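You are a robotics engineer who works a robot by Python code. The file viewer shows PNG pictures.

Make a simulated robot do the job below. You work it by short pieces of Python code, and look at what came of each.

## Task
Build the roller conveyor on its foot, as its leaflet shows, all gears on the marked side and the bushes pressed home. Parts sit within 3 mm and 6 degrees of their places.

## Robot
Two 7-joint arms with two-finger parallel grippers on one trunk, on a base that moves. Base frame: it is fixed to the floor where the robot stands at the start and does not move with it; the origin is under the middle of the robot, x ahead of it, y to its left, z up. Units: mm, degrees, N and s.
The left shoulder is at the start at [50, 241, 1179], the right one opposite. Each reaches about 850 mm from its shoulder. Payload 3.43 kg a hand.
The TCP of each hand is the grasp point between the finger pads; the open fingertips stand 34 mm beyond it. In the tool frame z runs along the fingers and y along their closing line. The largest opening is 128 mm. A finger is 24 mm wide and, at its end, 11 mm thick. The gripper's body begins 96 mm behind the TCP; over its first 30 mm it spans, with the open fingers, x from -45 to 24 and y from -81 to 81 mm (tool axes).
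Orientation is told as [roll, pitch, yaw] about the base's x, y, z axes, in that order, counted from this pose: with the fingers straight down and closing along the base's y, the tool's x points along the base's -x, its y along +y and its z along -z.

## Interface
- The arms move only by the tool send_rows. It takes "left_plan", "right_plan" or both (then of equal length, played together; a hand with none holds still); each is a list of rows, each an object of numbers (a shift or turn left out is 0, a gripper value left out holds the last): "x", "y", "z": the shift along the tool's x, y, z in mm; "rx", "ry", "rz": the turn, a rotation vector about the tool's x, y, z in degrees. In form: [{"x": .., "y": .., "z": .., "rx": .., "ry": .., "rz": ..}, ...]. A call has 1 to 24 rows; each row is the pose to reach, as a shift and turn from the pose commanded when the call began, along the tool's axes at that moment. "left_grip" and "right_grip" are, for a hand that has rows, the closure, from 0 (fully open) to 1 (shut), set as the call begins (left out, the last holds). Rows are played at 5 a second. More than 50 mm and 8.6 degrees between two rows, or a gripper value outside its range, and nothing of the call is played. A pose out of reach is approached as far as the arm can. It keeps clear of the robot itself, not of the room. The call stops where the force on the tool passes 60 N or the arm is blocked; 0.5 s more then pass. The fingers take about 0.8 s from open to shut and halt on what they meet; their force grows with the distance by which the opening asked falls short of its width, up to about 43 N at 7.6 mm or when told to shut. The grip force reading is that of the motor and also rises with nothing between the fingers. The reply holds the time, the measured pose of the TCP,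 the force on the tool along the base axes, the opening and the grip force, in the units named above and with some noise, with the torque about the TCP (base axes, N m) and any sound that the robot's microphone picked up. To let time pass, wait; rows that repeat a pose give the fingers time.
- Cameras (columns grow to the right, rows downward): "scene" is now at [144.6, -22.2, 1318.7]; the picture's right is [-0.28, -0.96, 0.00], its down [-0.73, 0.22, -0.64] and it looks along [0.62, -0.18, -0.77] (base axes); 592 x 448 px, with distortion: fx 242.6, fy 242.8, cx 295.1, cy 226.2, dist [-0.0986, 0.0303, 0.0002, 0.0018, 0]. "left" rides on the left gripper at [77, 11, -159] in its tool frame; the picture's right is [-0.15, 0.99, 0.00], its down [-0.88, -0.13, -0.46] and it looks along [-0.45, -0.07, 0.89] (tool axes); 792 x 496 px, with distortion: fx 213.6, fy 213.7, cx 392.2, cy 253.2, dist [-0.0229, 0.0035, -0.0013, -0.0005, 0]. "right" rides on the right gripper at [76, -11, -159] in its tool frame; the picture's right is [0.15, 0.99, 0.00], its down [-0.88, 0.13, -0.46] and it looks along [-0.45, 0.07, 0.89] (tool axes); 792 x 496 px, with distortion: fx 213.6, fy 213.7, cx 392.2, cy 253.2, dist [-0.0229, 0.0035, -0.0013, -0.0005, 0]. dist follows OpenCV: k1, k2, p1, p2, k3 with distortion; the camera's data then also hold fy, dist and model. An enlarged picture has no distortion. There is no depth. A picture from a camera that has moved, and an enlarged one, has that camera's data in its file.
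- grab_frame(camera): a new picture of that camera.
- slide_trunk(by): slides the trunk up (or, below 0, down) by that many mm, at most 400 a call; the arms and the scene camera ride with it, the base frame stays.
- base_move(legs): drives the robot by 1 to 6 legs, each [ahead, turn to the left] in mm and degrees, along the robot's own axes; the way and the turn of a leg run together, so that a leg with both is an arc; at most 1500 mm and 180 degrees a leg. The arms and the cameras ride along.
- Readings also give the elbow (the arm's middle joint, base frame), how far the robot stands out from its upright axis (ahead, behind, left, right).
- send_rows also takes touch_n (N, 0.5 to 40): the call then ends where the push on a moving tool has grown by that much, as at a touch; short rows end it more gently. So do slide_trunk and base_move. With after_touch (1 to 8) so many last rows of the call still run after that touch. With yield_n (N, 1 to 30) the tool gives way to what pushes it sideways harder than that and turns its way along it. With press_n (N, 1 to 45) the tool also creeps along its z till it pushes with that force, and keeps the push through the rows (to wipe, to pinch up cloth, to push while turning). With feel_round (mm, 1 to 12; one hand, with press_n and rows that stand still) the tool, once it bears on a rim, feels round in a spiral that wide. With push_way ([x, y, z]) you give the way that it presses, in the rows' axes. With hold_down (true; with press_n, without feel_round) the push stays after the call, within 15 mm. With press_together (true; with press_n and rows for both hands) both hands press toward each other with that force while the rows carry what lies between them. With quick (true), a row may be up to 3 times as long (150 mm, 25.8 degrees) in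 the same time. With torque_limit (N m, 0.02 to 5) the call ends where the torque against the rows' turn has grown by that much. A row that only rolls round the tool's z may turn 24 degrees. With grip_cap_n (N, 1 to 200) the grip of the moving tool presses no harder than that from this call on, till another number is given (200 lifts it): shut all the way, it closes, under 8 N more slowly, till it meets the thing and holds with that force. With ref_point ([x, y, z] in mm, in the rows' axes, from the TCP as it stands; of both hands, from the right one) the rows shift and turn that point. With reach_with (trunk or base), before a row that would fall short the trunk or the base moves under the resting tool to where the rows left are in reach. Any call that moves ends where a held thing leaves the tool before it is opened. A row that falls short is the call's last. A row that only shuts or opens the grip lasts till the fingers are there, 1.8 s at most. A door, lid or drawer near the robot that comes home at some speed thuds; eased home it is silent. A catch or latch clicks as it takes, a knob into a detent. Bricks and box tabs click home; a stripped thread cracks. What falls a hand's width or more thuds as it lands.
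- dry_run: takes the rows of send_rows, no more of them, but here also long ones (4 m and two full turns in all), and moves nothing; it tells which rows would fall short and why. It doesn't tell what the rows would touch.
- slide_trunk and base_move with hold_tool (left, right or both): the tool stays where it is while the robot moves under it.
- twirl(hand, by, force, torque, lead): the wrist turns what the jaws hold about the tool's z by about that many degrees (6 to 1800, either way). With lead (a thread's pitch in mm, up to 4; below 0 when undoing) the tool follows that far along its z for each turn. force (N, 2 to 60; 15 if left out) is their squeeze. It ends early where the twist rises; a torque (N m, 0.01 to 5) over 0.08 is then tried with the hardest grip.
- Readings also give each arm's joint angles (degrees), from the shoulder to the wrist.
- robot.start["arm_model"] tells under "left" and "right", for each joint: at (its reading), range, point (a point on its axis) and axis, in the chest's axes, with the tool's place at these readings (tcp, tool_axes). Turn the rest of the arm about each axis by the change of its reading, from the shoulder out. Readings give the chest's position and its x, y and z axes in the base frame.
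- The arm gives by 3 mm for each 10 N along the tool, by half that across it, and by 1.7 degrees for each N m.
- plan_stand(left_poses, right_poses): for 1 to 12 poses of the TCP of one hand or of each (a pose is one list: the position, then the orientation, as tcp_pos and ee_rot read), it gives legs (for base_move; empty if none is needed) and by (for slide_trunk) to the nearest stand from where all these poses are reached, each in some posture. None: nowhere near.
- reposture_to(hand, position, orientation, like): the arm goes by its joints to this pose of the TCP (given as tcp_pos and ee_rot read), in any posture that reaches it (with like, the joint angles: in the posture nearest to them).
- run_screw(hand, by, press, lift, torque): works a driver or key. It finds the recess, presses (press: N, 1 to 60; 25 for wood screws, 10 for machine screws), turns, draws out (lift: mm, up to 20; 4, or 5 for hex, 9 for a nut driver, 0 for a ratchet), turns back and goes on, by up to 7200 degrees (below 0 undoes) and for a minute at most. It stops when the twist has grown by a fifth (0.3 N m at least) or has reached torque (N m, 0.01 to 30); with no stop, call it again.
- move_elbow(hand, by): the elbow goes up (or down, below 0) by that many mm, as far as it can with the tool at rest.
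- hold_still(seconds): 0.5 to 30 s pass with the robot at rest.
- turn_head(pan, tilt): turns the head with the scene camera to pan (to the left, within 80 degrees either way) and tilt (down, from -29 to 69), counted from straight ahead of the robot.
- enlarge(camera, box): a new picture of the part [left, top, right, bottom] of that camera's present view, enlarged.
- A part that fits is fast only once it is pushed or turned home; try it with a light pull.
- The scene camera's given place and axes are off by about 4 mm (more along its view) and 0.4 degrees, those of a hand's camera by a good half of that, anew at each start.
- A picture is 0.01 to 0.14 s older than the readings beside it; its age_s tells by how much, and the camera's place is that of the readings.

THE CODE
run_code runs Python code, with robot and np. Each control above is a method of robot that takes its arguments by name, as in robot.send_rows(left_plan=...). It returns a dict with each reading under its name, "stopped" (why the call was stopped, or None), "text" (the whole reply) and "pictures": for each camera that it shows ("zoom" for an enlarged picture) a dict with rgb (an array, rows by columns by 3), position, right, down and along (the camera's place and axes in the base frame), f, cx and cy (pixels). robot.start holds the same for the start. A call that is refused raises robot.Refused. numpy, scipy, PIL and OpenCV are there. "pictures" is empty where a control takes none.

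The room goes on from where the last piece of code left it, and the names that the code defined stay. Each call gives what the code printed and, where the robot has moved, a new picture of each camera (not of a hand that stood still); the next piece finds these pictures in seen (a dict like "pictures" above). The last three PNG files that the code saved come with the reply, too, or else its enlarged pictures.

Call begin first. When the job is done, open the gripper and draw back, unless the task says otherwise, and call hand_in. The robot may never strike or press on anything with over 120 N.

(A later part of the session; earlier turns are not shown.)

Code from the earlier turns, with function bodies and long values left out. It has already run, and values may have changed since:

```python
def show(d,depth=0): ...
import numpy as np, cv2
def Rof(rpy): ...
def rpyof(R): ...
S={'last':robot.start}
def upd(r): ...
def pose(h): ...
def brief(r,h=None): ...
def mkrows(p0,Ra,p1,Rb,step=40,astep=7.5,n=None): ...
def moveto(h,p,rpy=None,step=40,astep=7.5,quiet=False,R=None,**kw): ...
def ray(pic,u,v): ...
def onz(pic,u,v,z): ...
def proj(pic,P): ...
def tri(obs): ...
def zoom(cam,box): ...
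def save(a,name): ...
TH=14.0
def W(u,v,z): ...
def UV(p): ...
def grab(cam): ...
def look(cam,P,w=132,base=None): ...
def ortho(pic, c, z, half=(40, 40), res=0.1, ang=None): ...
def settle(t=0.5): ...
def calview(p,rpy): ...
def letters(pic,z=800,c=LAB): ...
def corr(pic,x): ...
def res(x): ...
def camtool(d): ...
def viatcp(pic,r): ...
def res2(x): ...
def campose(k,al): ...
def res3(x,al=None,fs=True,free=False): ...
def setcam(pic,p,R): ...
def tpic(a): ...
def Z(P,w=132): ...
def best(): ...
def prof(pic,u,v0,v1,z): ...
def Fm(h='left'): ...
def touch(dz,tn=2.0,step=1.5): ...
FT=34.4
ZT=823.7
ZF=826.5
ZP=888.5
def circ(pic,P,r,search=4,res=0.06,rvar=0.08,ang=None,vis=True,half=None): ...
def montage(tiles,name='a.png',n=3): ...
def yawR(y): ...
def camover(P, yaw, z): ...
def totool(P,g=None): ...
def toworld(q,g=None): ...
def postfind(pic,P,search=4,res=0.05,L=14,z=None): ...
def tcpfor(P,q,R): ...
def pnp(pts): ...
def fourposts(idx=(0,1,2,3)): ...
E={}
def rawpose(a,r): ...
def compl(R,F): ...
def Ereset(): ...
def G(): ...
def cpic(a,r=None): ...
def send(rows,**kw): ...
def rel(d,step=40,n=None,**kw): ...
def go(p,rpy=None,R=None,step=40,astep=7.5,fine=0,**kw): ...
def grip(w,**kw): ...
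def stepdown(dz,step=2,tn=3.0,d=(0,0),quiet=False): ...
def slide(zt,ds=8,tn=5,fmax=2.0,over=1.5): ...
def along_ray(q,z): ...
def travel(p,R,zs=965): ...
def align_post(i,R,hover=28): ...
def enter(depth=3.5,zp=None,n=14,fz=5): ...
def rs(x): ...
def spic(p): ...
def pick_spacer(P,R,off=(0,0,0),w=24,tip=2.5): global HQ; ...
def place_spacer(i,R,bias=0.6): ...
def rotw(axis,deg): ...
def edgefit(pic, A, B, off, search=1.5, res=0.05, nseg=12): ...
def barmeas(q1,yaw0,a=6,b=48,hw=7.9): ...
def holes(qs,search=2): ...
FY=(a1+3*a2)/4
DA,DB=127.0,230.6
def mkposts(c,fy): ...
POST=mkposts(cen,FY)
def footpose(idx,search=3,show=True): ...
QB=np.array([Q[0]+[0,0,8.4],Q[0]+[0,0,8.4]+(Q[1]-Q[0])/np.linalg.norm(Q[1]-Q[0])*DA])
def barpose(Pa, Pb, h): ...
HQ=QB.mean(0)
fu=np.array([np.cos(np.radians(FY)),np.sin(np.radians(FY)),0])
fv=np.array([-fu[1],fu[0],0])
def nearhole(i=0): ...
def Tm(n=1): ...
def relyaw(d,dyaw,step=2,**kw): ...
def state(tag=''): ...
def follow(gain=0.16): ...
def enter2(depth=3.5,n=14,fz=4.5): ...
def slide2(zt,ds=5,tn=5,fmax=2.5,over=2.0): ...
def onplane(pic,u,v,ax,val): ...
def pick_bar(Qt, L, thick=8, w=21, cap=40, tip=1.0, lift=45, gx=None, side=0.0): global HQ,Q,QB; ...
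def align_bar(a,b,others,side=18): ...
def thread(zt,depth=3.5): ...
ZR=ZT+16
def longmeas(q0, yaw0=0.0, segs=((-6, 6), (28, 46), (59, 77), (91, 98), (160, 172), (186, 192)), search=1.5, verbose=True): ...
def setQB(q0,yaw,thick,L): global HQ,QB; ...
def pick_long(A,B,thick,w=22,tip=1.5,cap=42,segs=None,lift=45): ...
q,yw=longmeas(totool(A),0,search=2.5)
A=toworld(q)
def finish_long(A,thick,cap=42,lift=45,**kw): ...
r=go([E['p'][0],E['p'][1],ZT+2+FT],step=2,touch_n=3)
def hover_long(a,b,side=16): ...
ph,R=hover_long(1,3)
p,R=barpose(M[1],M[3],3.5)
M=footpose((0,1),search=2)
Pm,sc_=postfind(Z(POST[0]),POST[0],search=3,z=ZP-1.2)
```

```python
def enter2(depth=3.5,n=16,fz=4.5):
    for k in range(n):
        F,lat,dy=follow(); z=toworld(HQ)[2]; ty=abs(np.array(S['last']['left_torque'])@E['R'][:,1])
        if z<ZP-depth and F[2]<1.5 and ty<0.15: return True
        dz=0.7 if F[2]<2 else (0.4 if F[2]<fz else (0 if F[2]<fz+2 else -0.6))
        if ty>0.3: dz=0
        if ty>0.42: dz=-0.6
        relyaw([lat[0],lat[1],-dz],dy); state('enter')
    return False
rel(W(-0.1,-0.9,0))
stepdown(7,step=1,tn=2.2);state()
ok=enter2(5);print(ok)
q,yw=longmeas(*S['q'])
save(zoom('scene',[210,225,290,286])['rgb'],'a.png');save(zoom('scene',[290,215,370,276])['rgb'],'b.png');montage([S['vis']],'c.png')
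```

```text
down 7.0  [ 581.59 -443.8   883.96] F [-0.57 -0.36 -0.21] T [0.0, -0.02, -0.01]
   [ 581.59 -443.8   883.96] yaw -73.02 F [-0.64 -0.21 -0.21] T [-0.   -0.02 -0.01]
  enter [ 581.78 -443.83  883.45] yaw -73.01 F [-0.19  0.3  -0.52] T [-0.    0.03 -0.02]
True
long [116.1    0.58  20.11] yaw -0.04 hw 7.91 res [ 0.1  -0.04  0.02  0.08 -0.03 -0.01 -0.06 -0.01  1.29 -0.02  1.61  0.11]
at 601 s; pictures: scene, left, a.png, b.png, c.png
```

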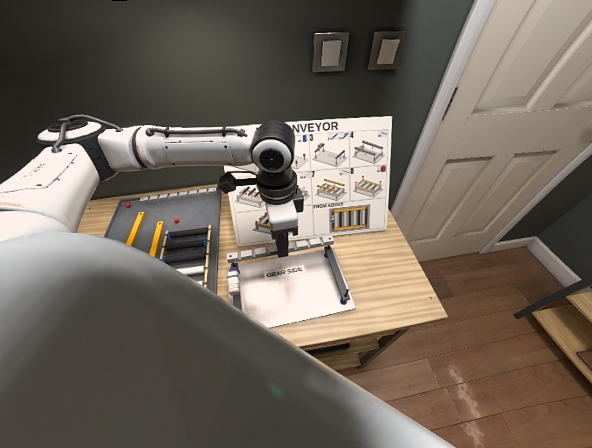

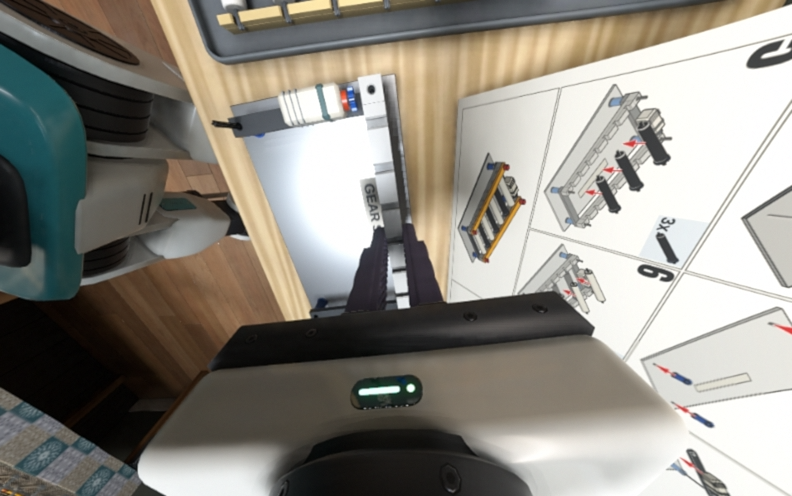

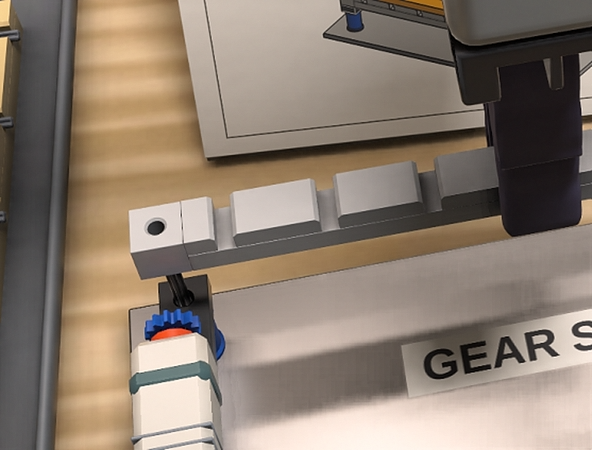

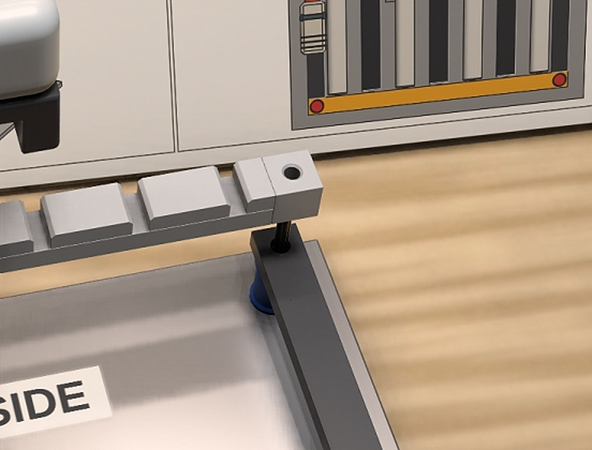

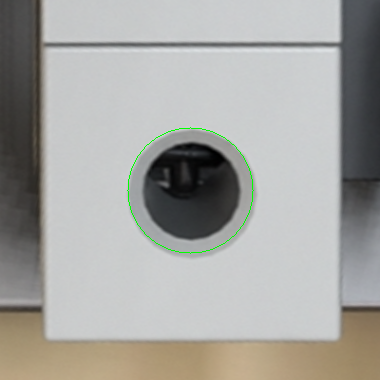

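```python
e=slide2(ZF+32);print(e)
if abs(e)<2.5:
    print(grip(34));r=rel([0,0,65],step=12,touch_n=6);print(r['stopped'])
save(zoom('scene',[210,225,370,346])['rgb'],'a.png')
```

```text
slide [ 581.59 -443.69  878.54] yaw -73.02 F [-0.84 -0.02 -0.18] T [-0.03  0.02 -0.02]
  slide [ 581.54 -443.92  873.58] yaw -73.04 F [-0.12 -2.24 -0.1 ] T [-0.08 -0.02 -0.01]
  slide [ 581.55 -443.86  868.63] yaw -73.03 F [-0.65 -0.43 -0.32] T [-0.03  0.03  0.  ]
  slide [ 581.49 -443.87  863.76] yaw -73.04 F [0.44 0.1  0.03] T [-0.   -0.01 -0.07]
  slide [ 581.46 -443.91  859.55] yaw -73.03 F [ 0.34  0.1  -0.65] T [-0.03 -0.01 -0.05]
  slide [ 581.48 -443.87  858.88] yaw -73.02 F [ 0.28 -0.12  0.03] T [-0.04 -0.    0.  ]
  slide [ 581.66 -443.9   858.78] yaw -73.02 F [0.04 1.2  2.36] T [-0.25 -0.03 -0.01]
  slide [ 581.75 -443.79  858.11] yaw -73.02 F [0.39 1.19 2.56] T [-0.29 -0.08 -0.03]
-0.3851058735559718
(34.1, 0.1)
None
at 621 s; pictures: scene, left, a.png
```

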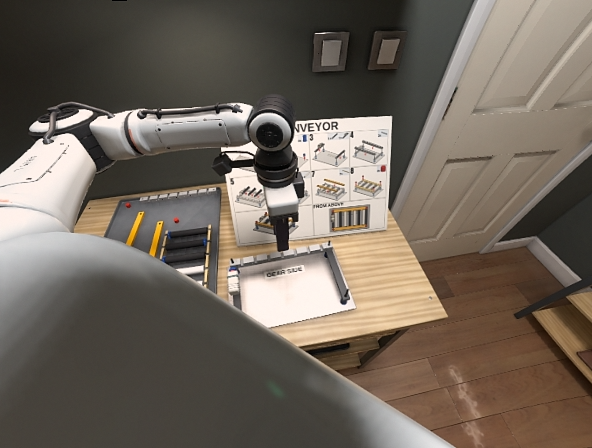

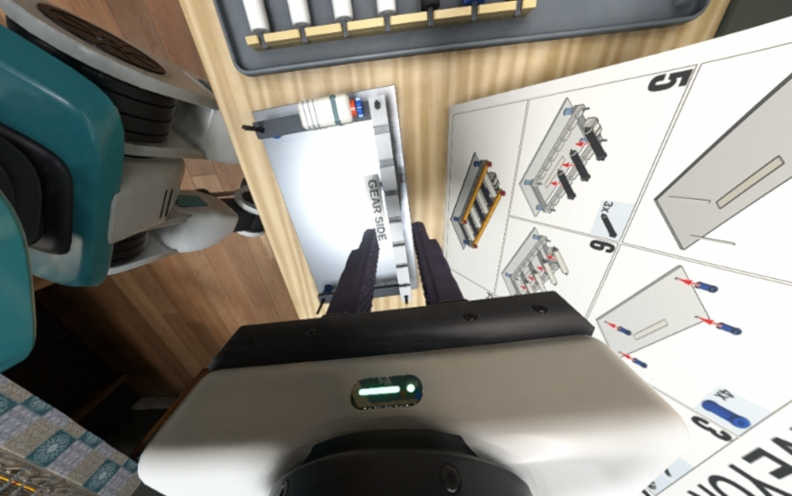

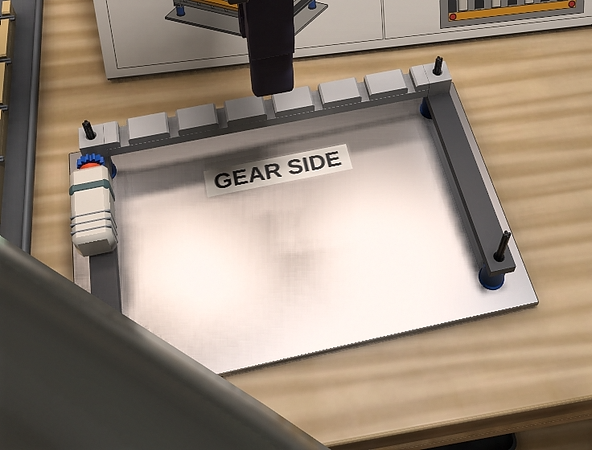

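```python
grip(64)
Rr=yawR(TH-90)
go(W(590,-400,965),R=Rr);go(W(620,-200,965));go(W(780,-141,940));go(W(850,-141,900))
q,yw=longmeas(totool(W(887.2,-26.3,ZR)),0,search=3,segs=((-6,6),(28,46),(59,77)));A=toworld(q);print(UV(A),rpyof(E['R'])[2]+yw-TH)
montage([S['vis']]);save(Z(toworld([40,20,30]),330)['rgb'],'b.png');print(S['last']['left_joint angles'])
```

```text
long [113.8   34.3   58.77] yaw 0.48 hw 7.86 res [ 0.02 -0.04  0.    0.03 -0.02  0.01]
[886.79 -25.34 839.7 ] -89.62512503406454
[66.8, 81.6, -75.8, 64.6, 90.9, -80.7, -66.0]
at 630 s; pictures: scene, left, a.png, b.png
```

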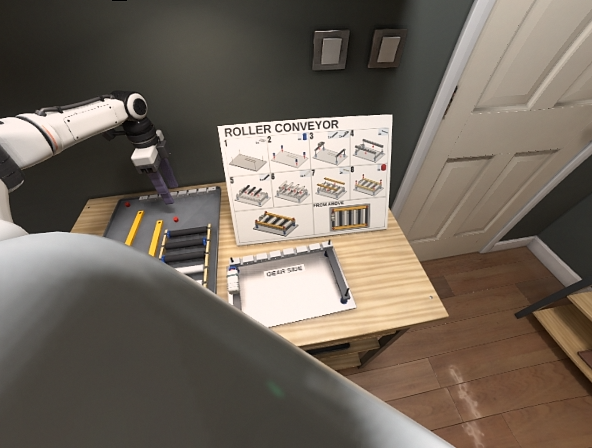

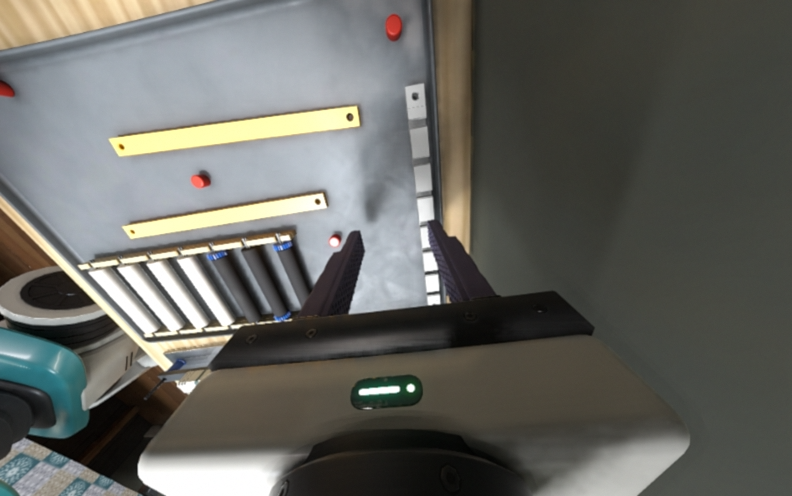

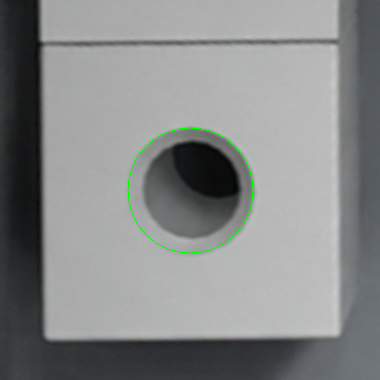

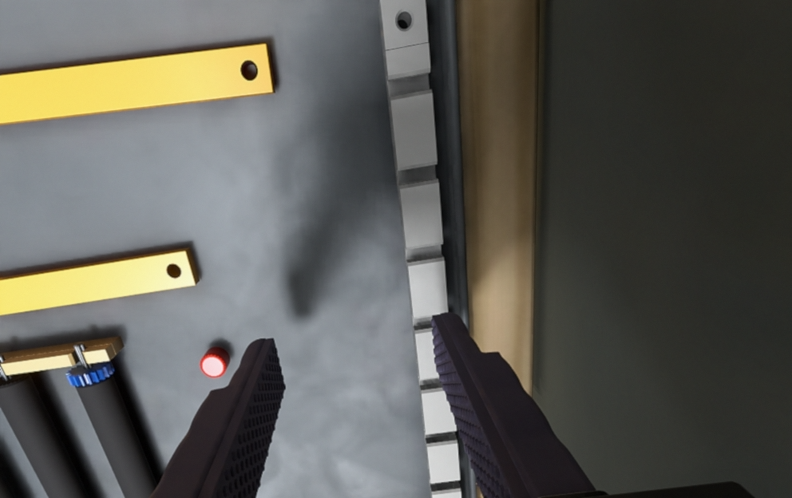

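```python
rel(E['R'][:,1]*14+E['R'][:,0]*(-1.5),step=5,touch_n=4)
q,yw=longmeas(totool(A),yw,search=3,segs=((-6,6),(28,46),(59,77)))
r=go([E['p'][0],E['p'][1],ZT+5+FT],step=2,touch_n=2.5);print('tip z',E['p'][2]-FT)
q,yw=longmeas(totool(A),yw,search=3,segs=((-6,6),(28,46),(59,77)))
save(Z(toworld([40,20,30]),330)['rgb'],'b.png')
```

```text
long [115.41  22.03  59.19] yaw 0.48 hw 7.94 res [ 0.04 -0.05 -0.04  0.06 -0.   -0.  ]
  STOPPED stopped in row 15 (left hand): the force on the tool changed by as much as was asked; the  [ 0.08 -0.05  0.58] [ 863.24 -140.59  874.29]
tip z 839.8929535335195
long [114.47  23.22  34.45] yaw 0.53 hw 8.01 res [ 0.01 -0.32 -0.01  0.03 -0.01 -0.01]
at 635 s; pictures: scene, left, b.png
```

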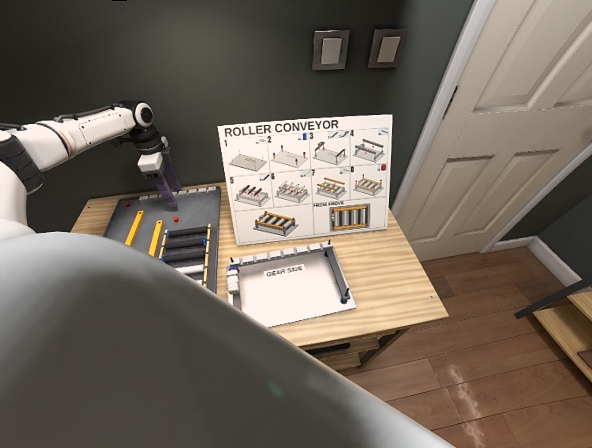

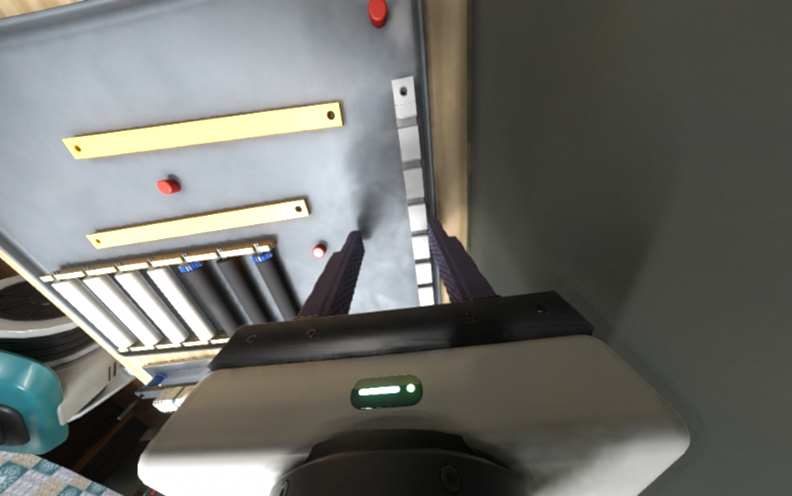

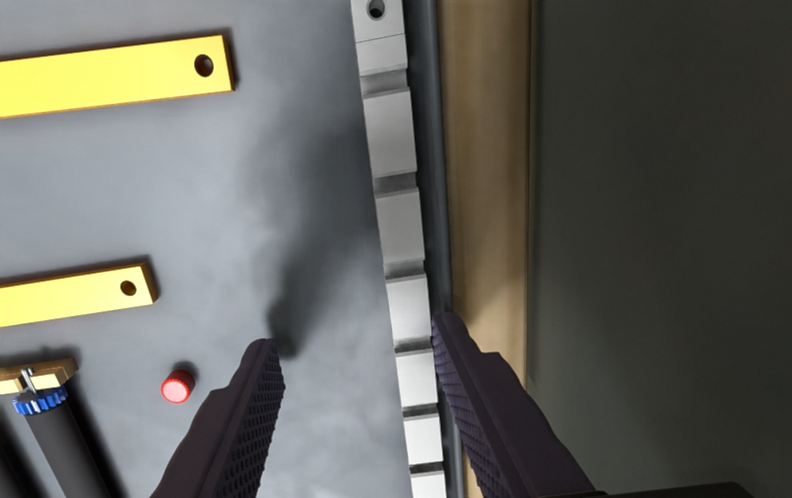

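```python
A=toworld(q)
rel([0,0,2]);rel(E['R'][:,1]*3.2,step=2,touch_n=4)
q,yw=longmeas(totool(A),yw,search=3,segs=((-6,6),(28,46),(59,77)))
r=go([E['p'][0],E['p'][1],ZT+5+FT],step=1.5,touch_n=2.5);print('tip z',E['p'][2]-FT)
q,yw=longmeas(totool(A),yw,search=3,segs=((-6,6),(28,46),(59,77)))
```

```text
long [115.76  19.89  36.1 ] yaw 0.50 hw 7.94 res [ 0.03 -0.04 -0.    0.03 -0.02  0.01]
  STOPPED stopped in row 8 (left hand): the force on the tool changed by as much as was asked; the c [0.04 0.7  0.22] [ 867.38 -141.73  868.66]
tip z 834.2599596356881
long [116.1   19.41  28.72] yaw 0.46 hw 7.92 res [ 0.06 -0.03 -0.03  0.   -0.01  0.03]
at 640 s; pictures: scene, left, 1606_zoom.png, 1607_zoom.png, 1608_zoom.png
```

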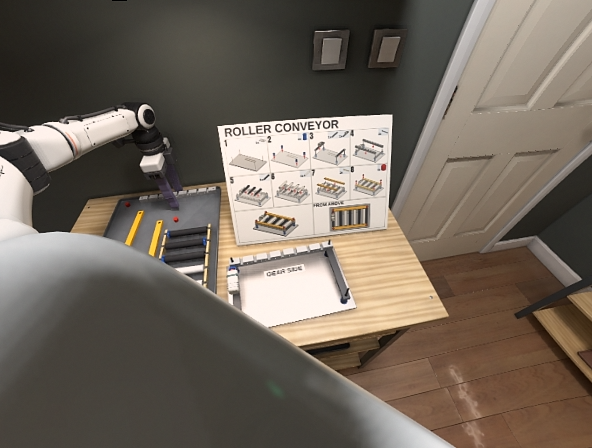

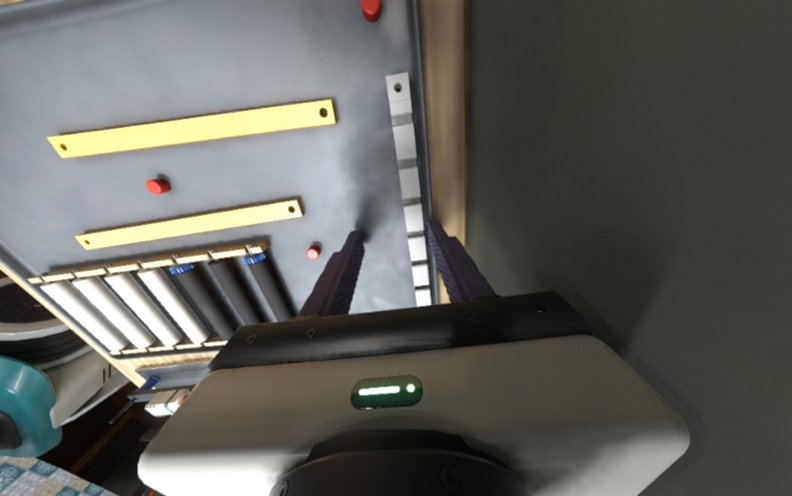

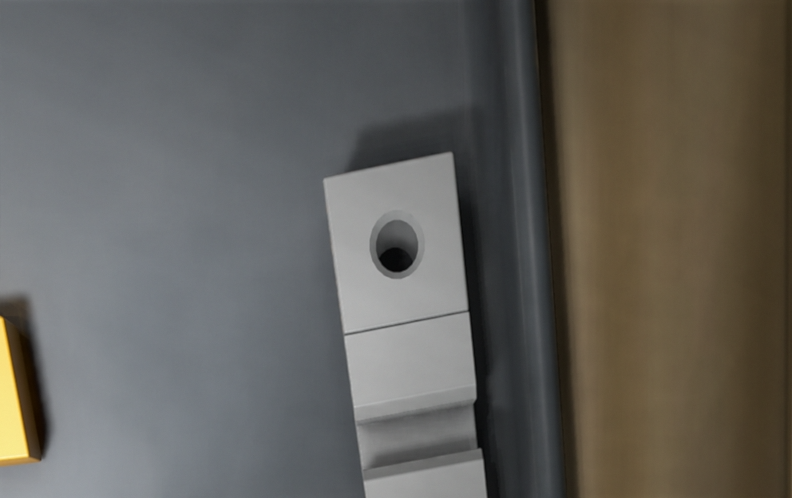

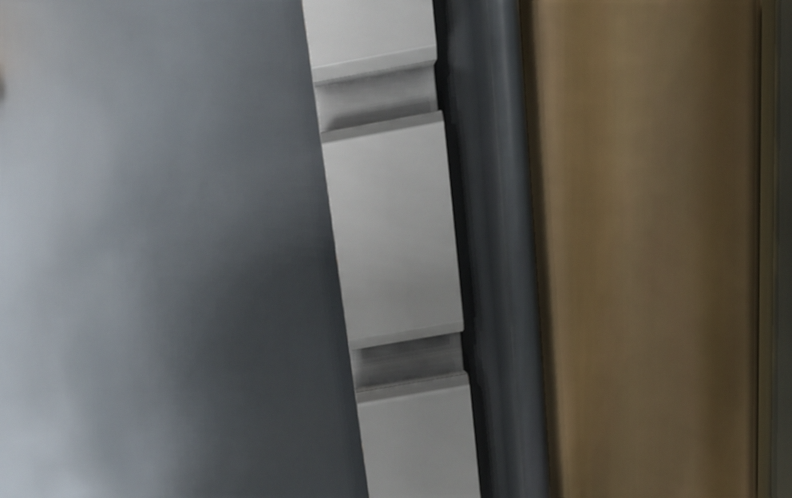

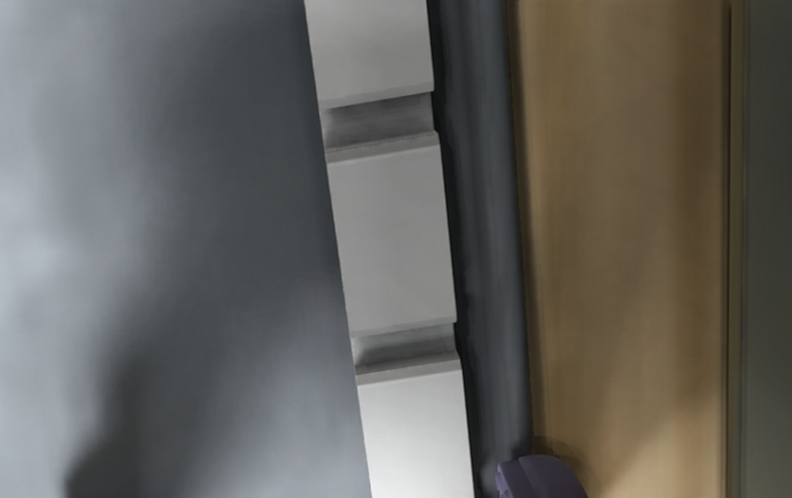

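```python
rel([0,0,0.9])
r=rel(W(-18,0,0),step=1.5,touch_n=4);print(r['stopped'],Fm())
A=A+W(-14,0,0)
q,yw=longmeas(totool(A),0,search=3.5,segs=((-6,6),(28,46),(59,77)));montage([S['vis']]);A=toworld(q);print(UV(A))
save(Z(toworld([40,20,30]),330)['rgb'],'b.png')
```

```text
None [ 0.15 -0.12  0.07]
long [115.65  24.01  29.74] yaw 0.01 hw 8.00 res [ 0.03 -0.3  -0.   -0.01 -0.03  0.05]
[873.12 -26.26 839.7 ]
at 645 s; pictures: scene, left, a.png, b.png
```

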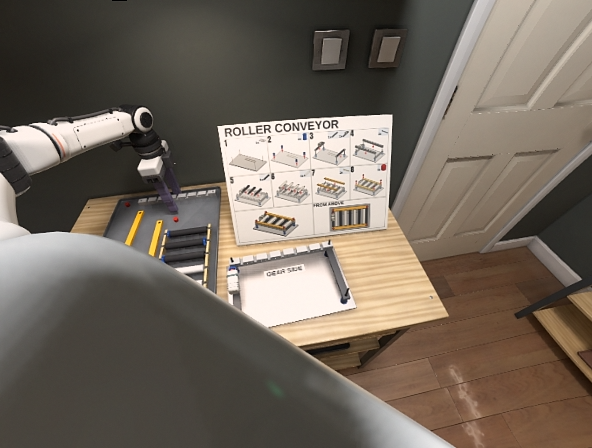

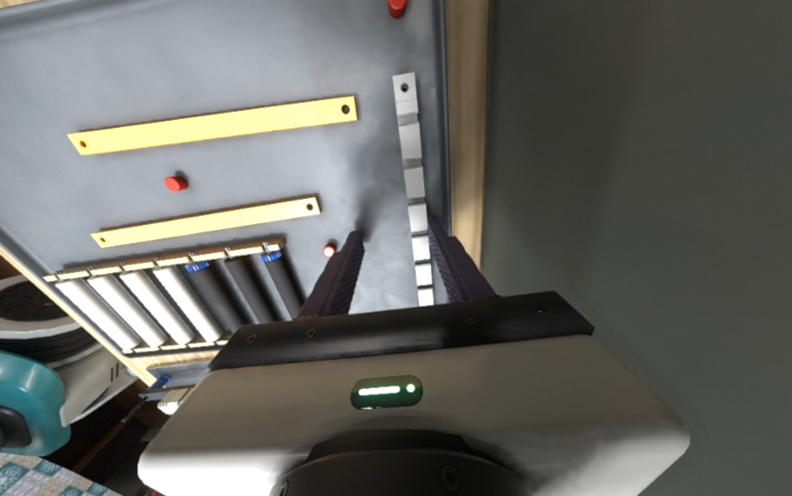

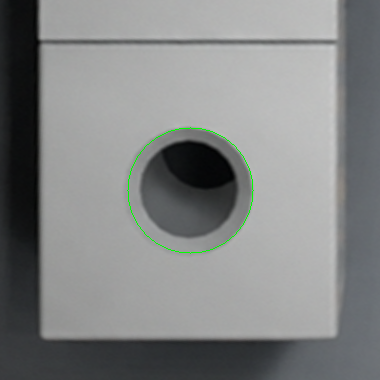

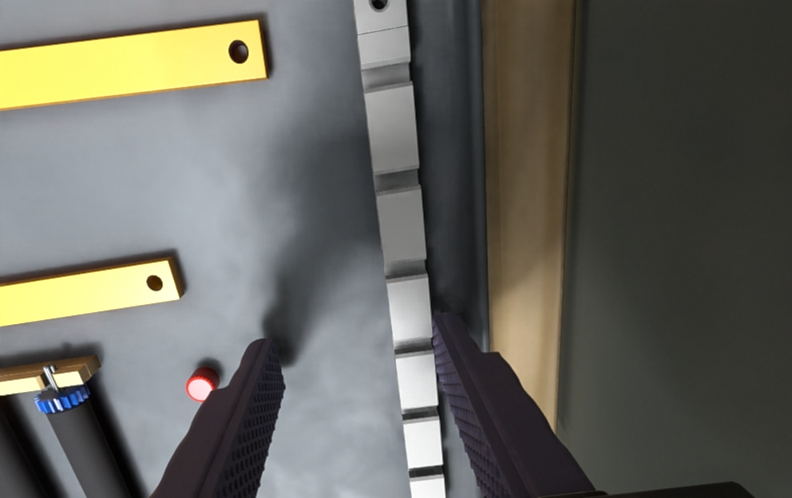

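```python
r=rel(W(-16,0,0),step=1.5,touch_n=4);print(r['stopped'],Fm())
A=A+W(-16,0,0)
rel(W(3,0,0));rel([0,0,14],step=5)
q,yw=longmeas(totool(A),0,search=3.5,segs=((-6,6),(28,46),(59,77)));A=toworld(q);print(UV(A))
psi=np.radians(rpyof(E['R'])[2]+yw);B=A+DB*np.array([np.cos(psi),np.sin(psi),0])
print(pick_long(A,B,16,w=27,tip=2))
save(Z(toworld([40,0,20]),330)['rgb'],'b.png')
```

```text
None [0.46 0.3  0.18]
long [114.73  20.82  43.49] yaw -0.00 hw 7.91 res [ 0.02 -0.07  0.    0.06 -0.03  0.  ]
[856.7 -26.7 839.7]
long [115.57   1.12  42.37] yaw 0.02 hw 7.92 res [ 0.08 -0.04 -0.01 -0.02  0.01  0.01 -0.02  0.04 -0.02 -0.    0.    0.01]
down [ 857.75 -141.62  860.05] [-0.03 -0.21  0.04]
(15.3, 43.7) [-0.23  0.2  -0.45]
long [115.12   0.41  20.3 ] yaw 0.00 hw 7.91 res [ 0.06 -0.04  0.01 -0.01 -0.04  0.03 -0.02  0.03  1.57 -0.01  1.57  0.  ]
[ 0.18 -0.27 -0.42] [0.02, 0.0, -0.01] 15.3
long [114.98   0.38  20.3 ] yaw -0.02 hw 7.81 res [ 0.13 -0.02  0.    0.   -0.1   0.03 -0.01 -0.02  1.35 -0.03  1.12  0.03]
True
at 659 s; pictures: scene, left, a.png, b.png
```

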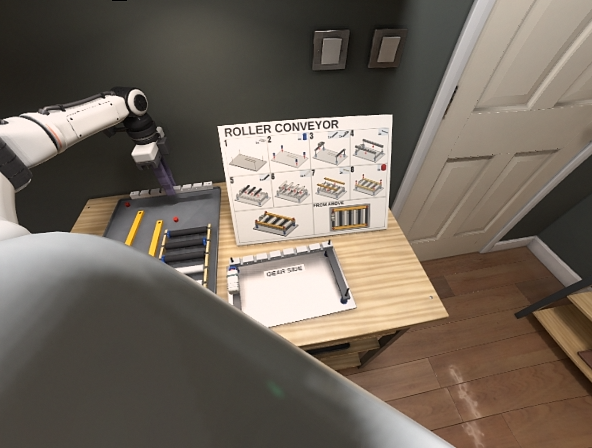

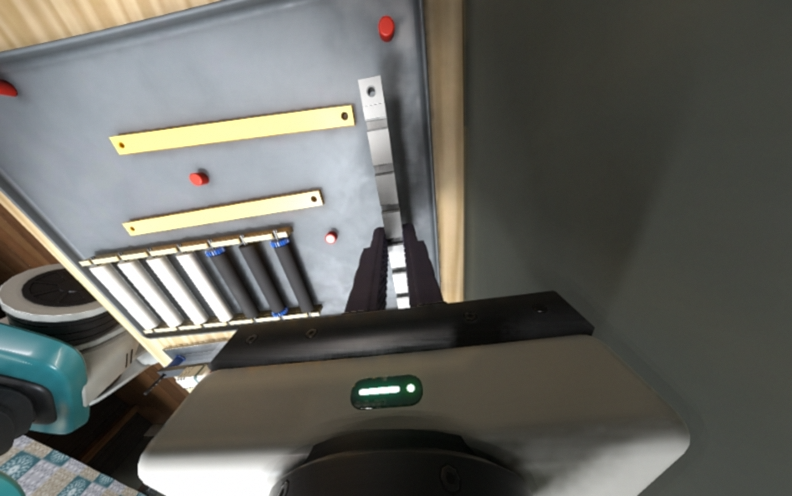

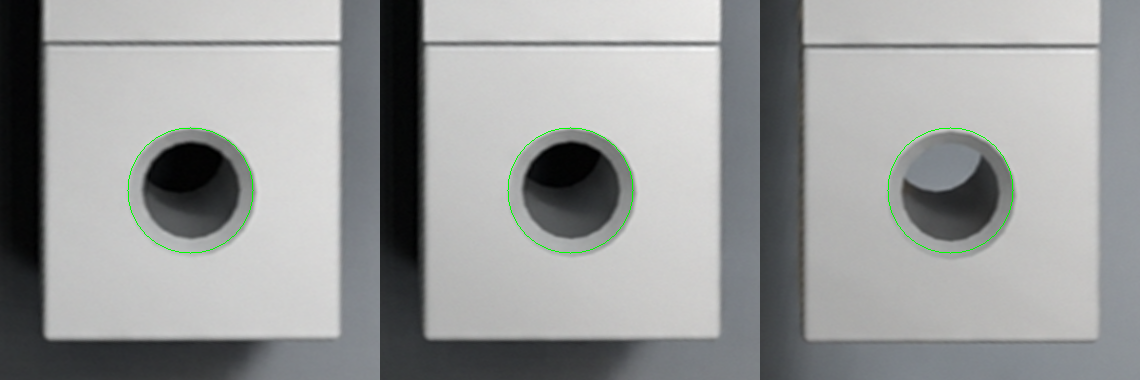

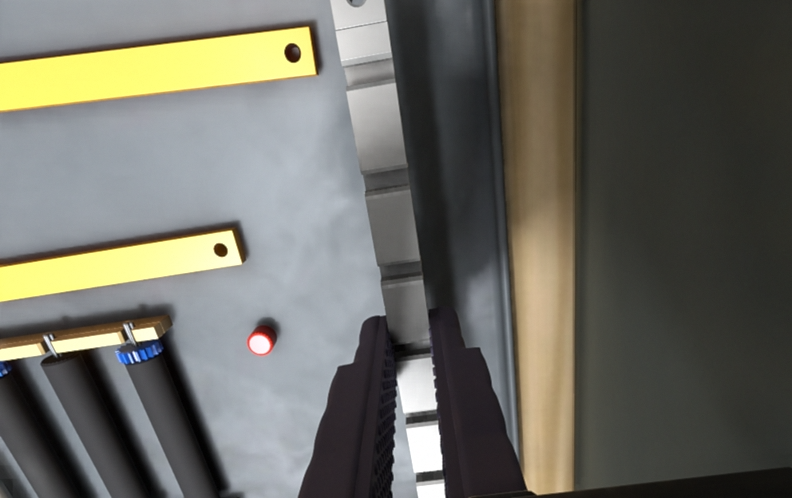

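```python
def align_long(a,b,o,side=16):
    ph,R=hover_long(a,b,side)
    go(ph,R=R,step=10)
    M=footpose((a,o));print([UV(M[i]-toworld(QB[k])) for k,i in enumerate((a,b))])
    zo=M[o][2];h0=M[a][2]-toworld(QB[0])[2]
    p,R=barpose(M[a],M[b],3.5);go(p,R=R,step=8)
    for it in range(3):
        Pm,sc_=postfind(Z(M[o]),M[o],search=3,z=zo)
        ds=[Pm+M[i]-M[o]-toworld(QB[k]) for k,i in enumerate((a,b))];print('by other post',[UV(d) for d in ds],round(sc_,1))
        d=np.mean(ds,0)
        if np.linalg.norm(d[:2])<0.5 or it==2: break
        rel([d[0]*0.85,d[1]*0.85,0])
    return d
go(W(830,-141,965),step=25);go(W(600,-200,965));go(W(590,-400,965));go(W(520,-450,965))
d=align_long(0,2,1);print(S['last']['left_joint angles'])
save(Z(toworld(QB[0]),132)['rgb'],'b.png')
```

```text
foot [-0.01  1.03  0.06  0.01 -0.    0.09] res [(0, 0.0, np.float64(1.9)), (1, 0.0, np.float64(3.6))]
[array([-15.14,   1.  ,  -9.4 ]), array([-15.28,   0.99,  -9.99])]
by other post [array([ 0.16,  0.36, -2.74]), array([-0.08,  0.34, -3.26])] 4.0
[69.3, 46.6, -77.9, 136.8, 77.8, -97.8, 42.3]
at 671 s; pictures: scene, left, a.png, b.png
```

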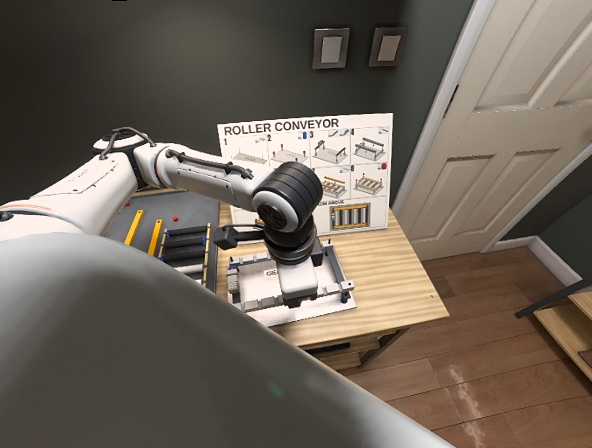

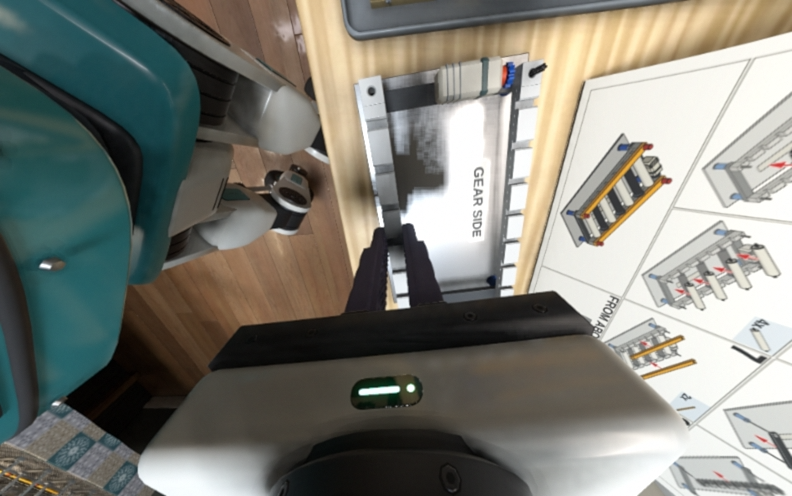

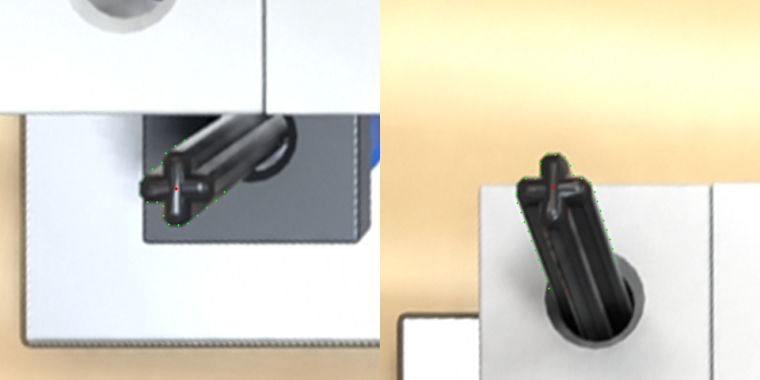

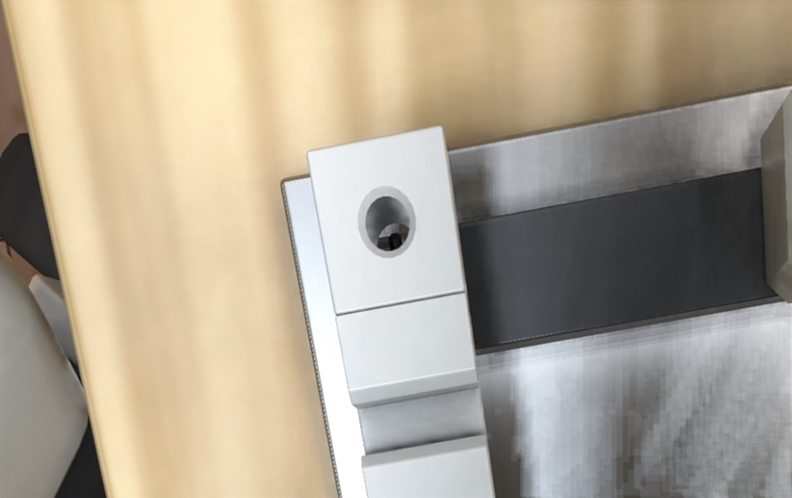

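```python
stepdown(7,step=1,tn=2.2);state()
if enter2(5):
    e=slide2(ZF+32);print(e)
    if abs(e)<2.5:
        print(grip(34));r=rel([0,0,65],step=12,touch_n=6);print(r['stopped'])
        go(W(545,-450,960),[0,0,FY-45]);grip(128);go(W(560,-450,960),[0,0,FY])
save(Z(POST.mean(0)-[0,0,20],330)['rgb'],'a.png')
```

```text
down 7.0 STOP [ 454.1  -449.65  888.49] F [ 1.03 -3.   -0.84] T [-0.16, -0.06, 0.03]
   [ 454.1  -449.65  888.49] yaw -72.93 F [ 0.27 -3.16 -0.84] T [-0.17 -0.02  0.03]
  enter [ 454.09 -449.86  888.21] yaw -72.93 F [-0.17 -2.63 -0.55] T [-0.14  0.02  0.03]
  enter [ 454.06 -449.82  887.21] yaw -73.07 F [ 0.38 -0.53 -0.65] T [-0.   -0.02 -0.04]
  enter [ 454.04 -449.9   886.47] yaw -73.06 F [ 0.14 -0.21 -0.44] T [ 0.01 -0.    0.  ]
  enter [ 453.93 -449.93  885.67] yaw -73.06 F [ 0.05 -0.17 -0.45] T [ 0.02  0.03 -0.02]
  enter [ 453.85 -449.97  885.04] yaw -73.06 F [-0.19  0.11 -0.14] T [0.01 0.01 0.  ]
  enter [ 453.99 -450.09  884.33] yaw -73.05 F [ 0.26 -0.01 -0.17] T [ 0.01  0.01 -0.01]
  enter [ 453.94 -450.12  883.53] yaw -73.04 F [-0.08  0.18 -0.71] T [-0.02 -0.01 -0.01]
  enter [ 453.9  -450.15  882.84] yaw -73.04 F [-0.3   0.25 -0.75] T [0.04 0.   0.01]
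  slide [ 453.86 -450.    877.7 ] yaw -73.03 F [ 0.11 -0.13 -0.7 ] T [ 0.    0.02 -0.02]
  slide [ 453.84 -450.    872.8 ] yaw -73.03 F [-0.35  0.09 -0.38] T [ 0.    0.   -0.01]
  slide [ 453.81 -449.99  867.74] yaw -73.05 F [ 0.42 -0.13 -0.4 ] T [-0.02 -0.   -0.05]
  slide [ 453.73 -450.01  862.72] yaw -73.05 F [ 0.13 -0.1  -0.46] T [-0.03  0.04 -0.01]
  slide [ 453.8  -450.08  859.43] yaw -73.06 F [-0.28 -0.41 -0.03] T [ 0.    0.01 -0.03]
  slide [ 453.84 -450.11  859.01] yaw -73.06 F [-0.24 -0.13  0.99] T [-0.17 -0.02  0.01]
  slide [ 453.95 -450.11  858.4 ] yaw -73.05 F [ 0.1  -0.15  1.14] T [-0.15 -0.    0.01]
  slide [ 454.   -450.05  858.39] yaw -73.05 F [0.13 0.23 3.27] T [-0.16 -0.01  0.01]
-0.11318376554072529
(34.3, 0.1)
None
at 711 s; pictures: scene, left, a.png
```

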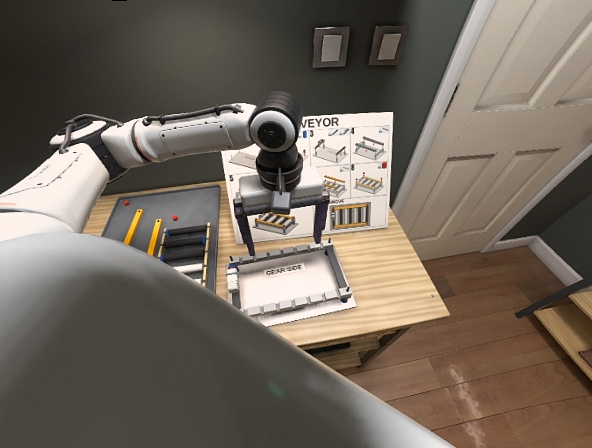

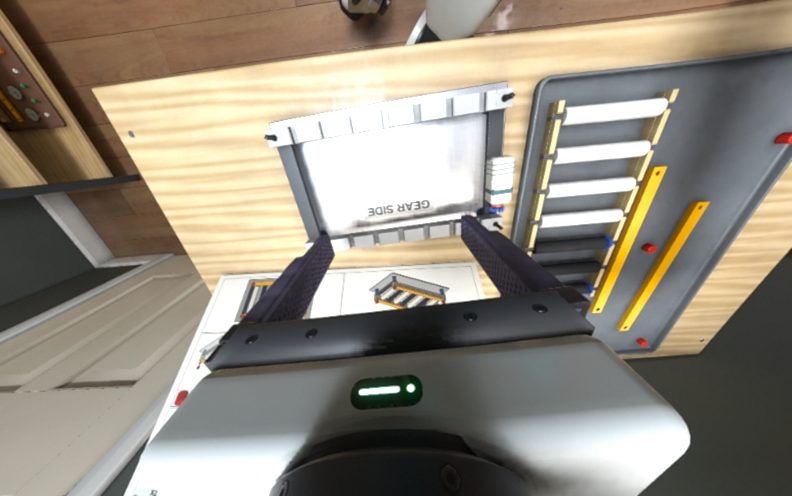

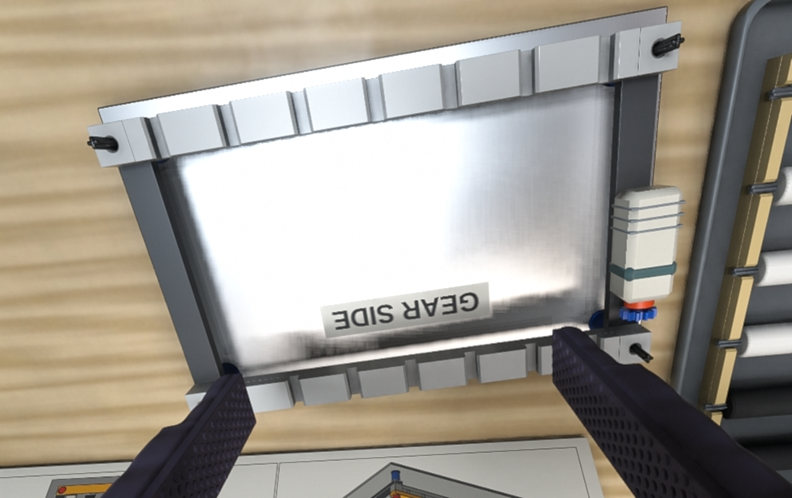

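```python
ZRT=ZF+48
M=footpose((0,2,1),show=False)
c=(M[0]+M[2])/2;z=Z([c[0],c[1],ZRT],300)
img,f=ortho(z,c,ZRT,half=(130,16),res=0.18,ang=FY);img=img.copy()
for k in range(-3,4):
    i=int(round(img.shape[1]/2+k*31.6/0.18));cv2.line(img,(i,0),(i,30),(255,0,0),1)
save(img,'a.png')
save(zoom('scene',[235,235,315,296])['rgb'],'b.png')
go(W(590,-330,965));go(W(700,-200,945),[0,0,TH])
RA=S['g'];zz=Z(W(640,-197,840),260);img,f=ortho(zz,W(645,-197,0),836,half=(80,70),res=0.14);save(img,'c.png')
```

```text
foot [ 0.57  0.05 -0.24  0.05 -0.01  0.04] res [(0, 0.2, np.float64(3.2)), (2, 0.2, np.float64(3.4)), (1, 0.2, np.float64(2.7))]
at 715 s; pictures: scene, left, a.png, b.png, c.png
```

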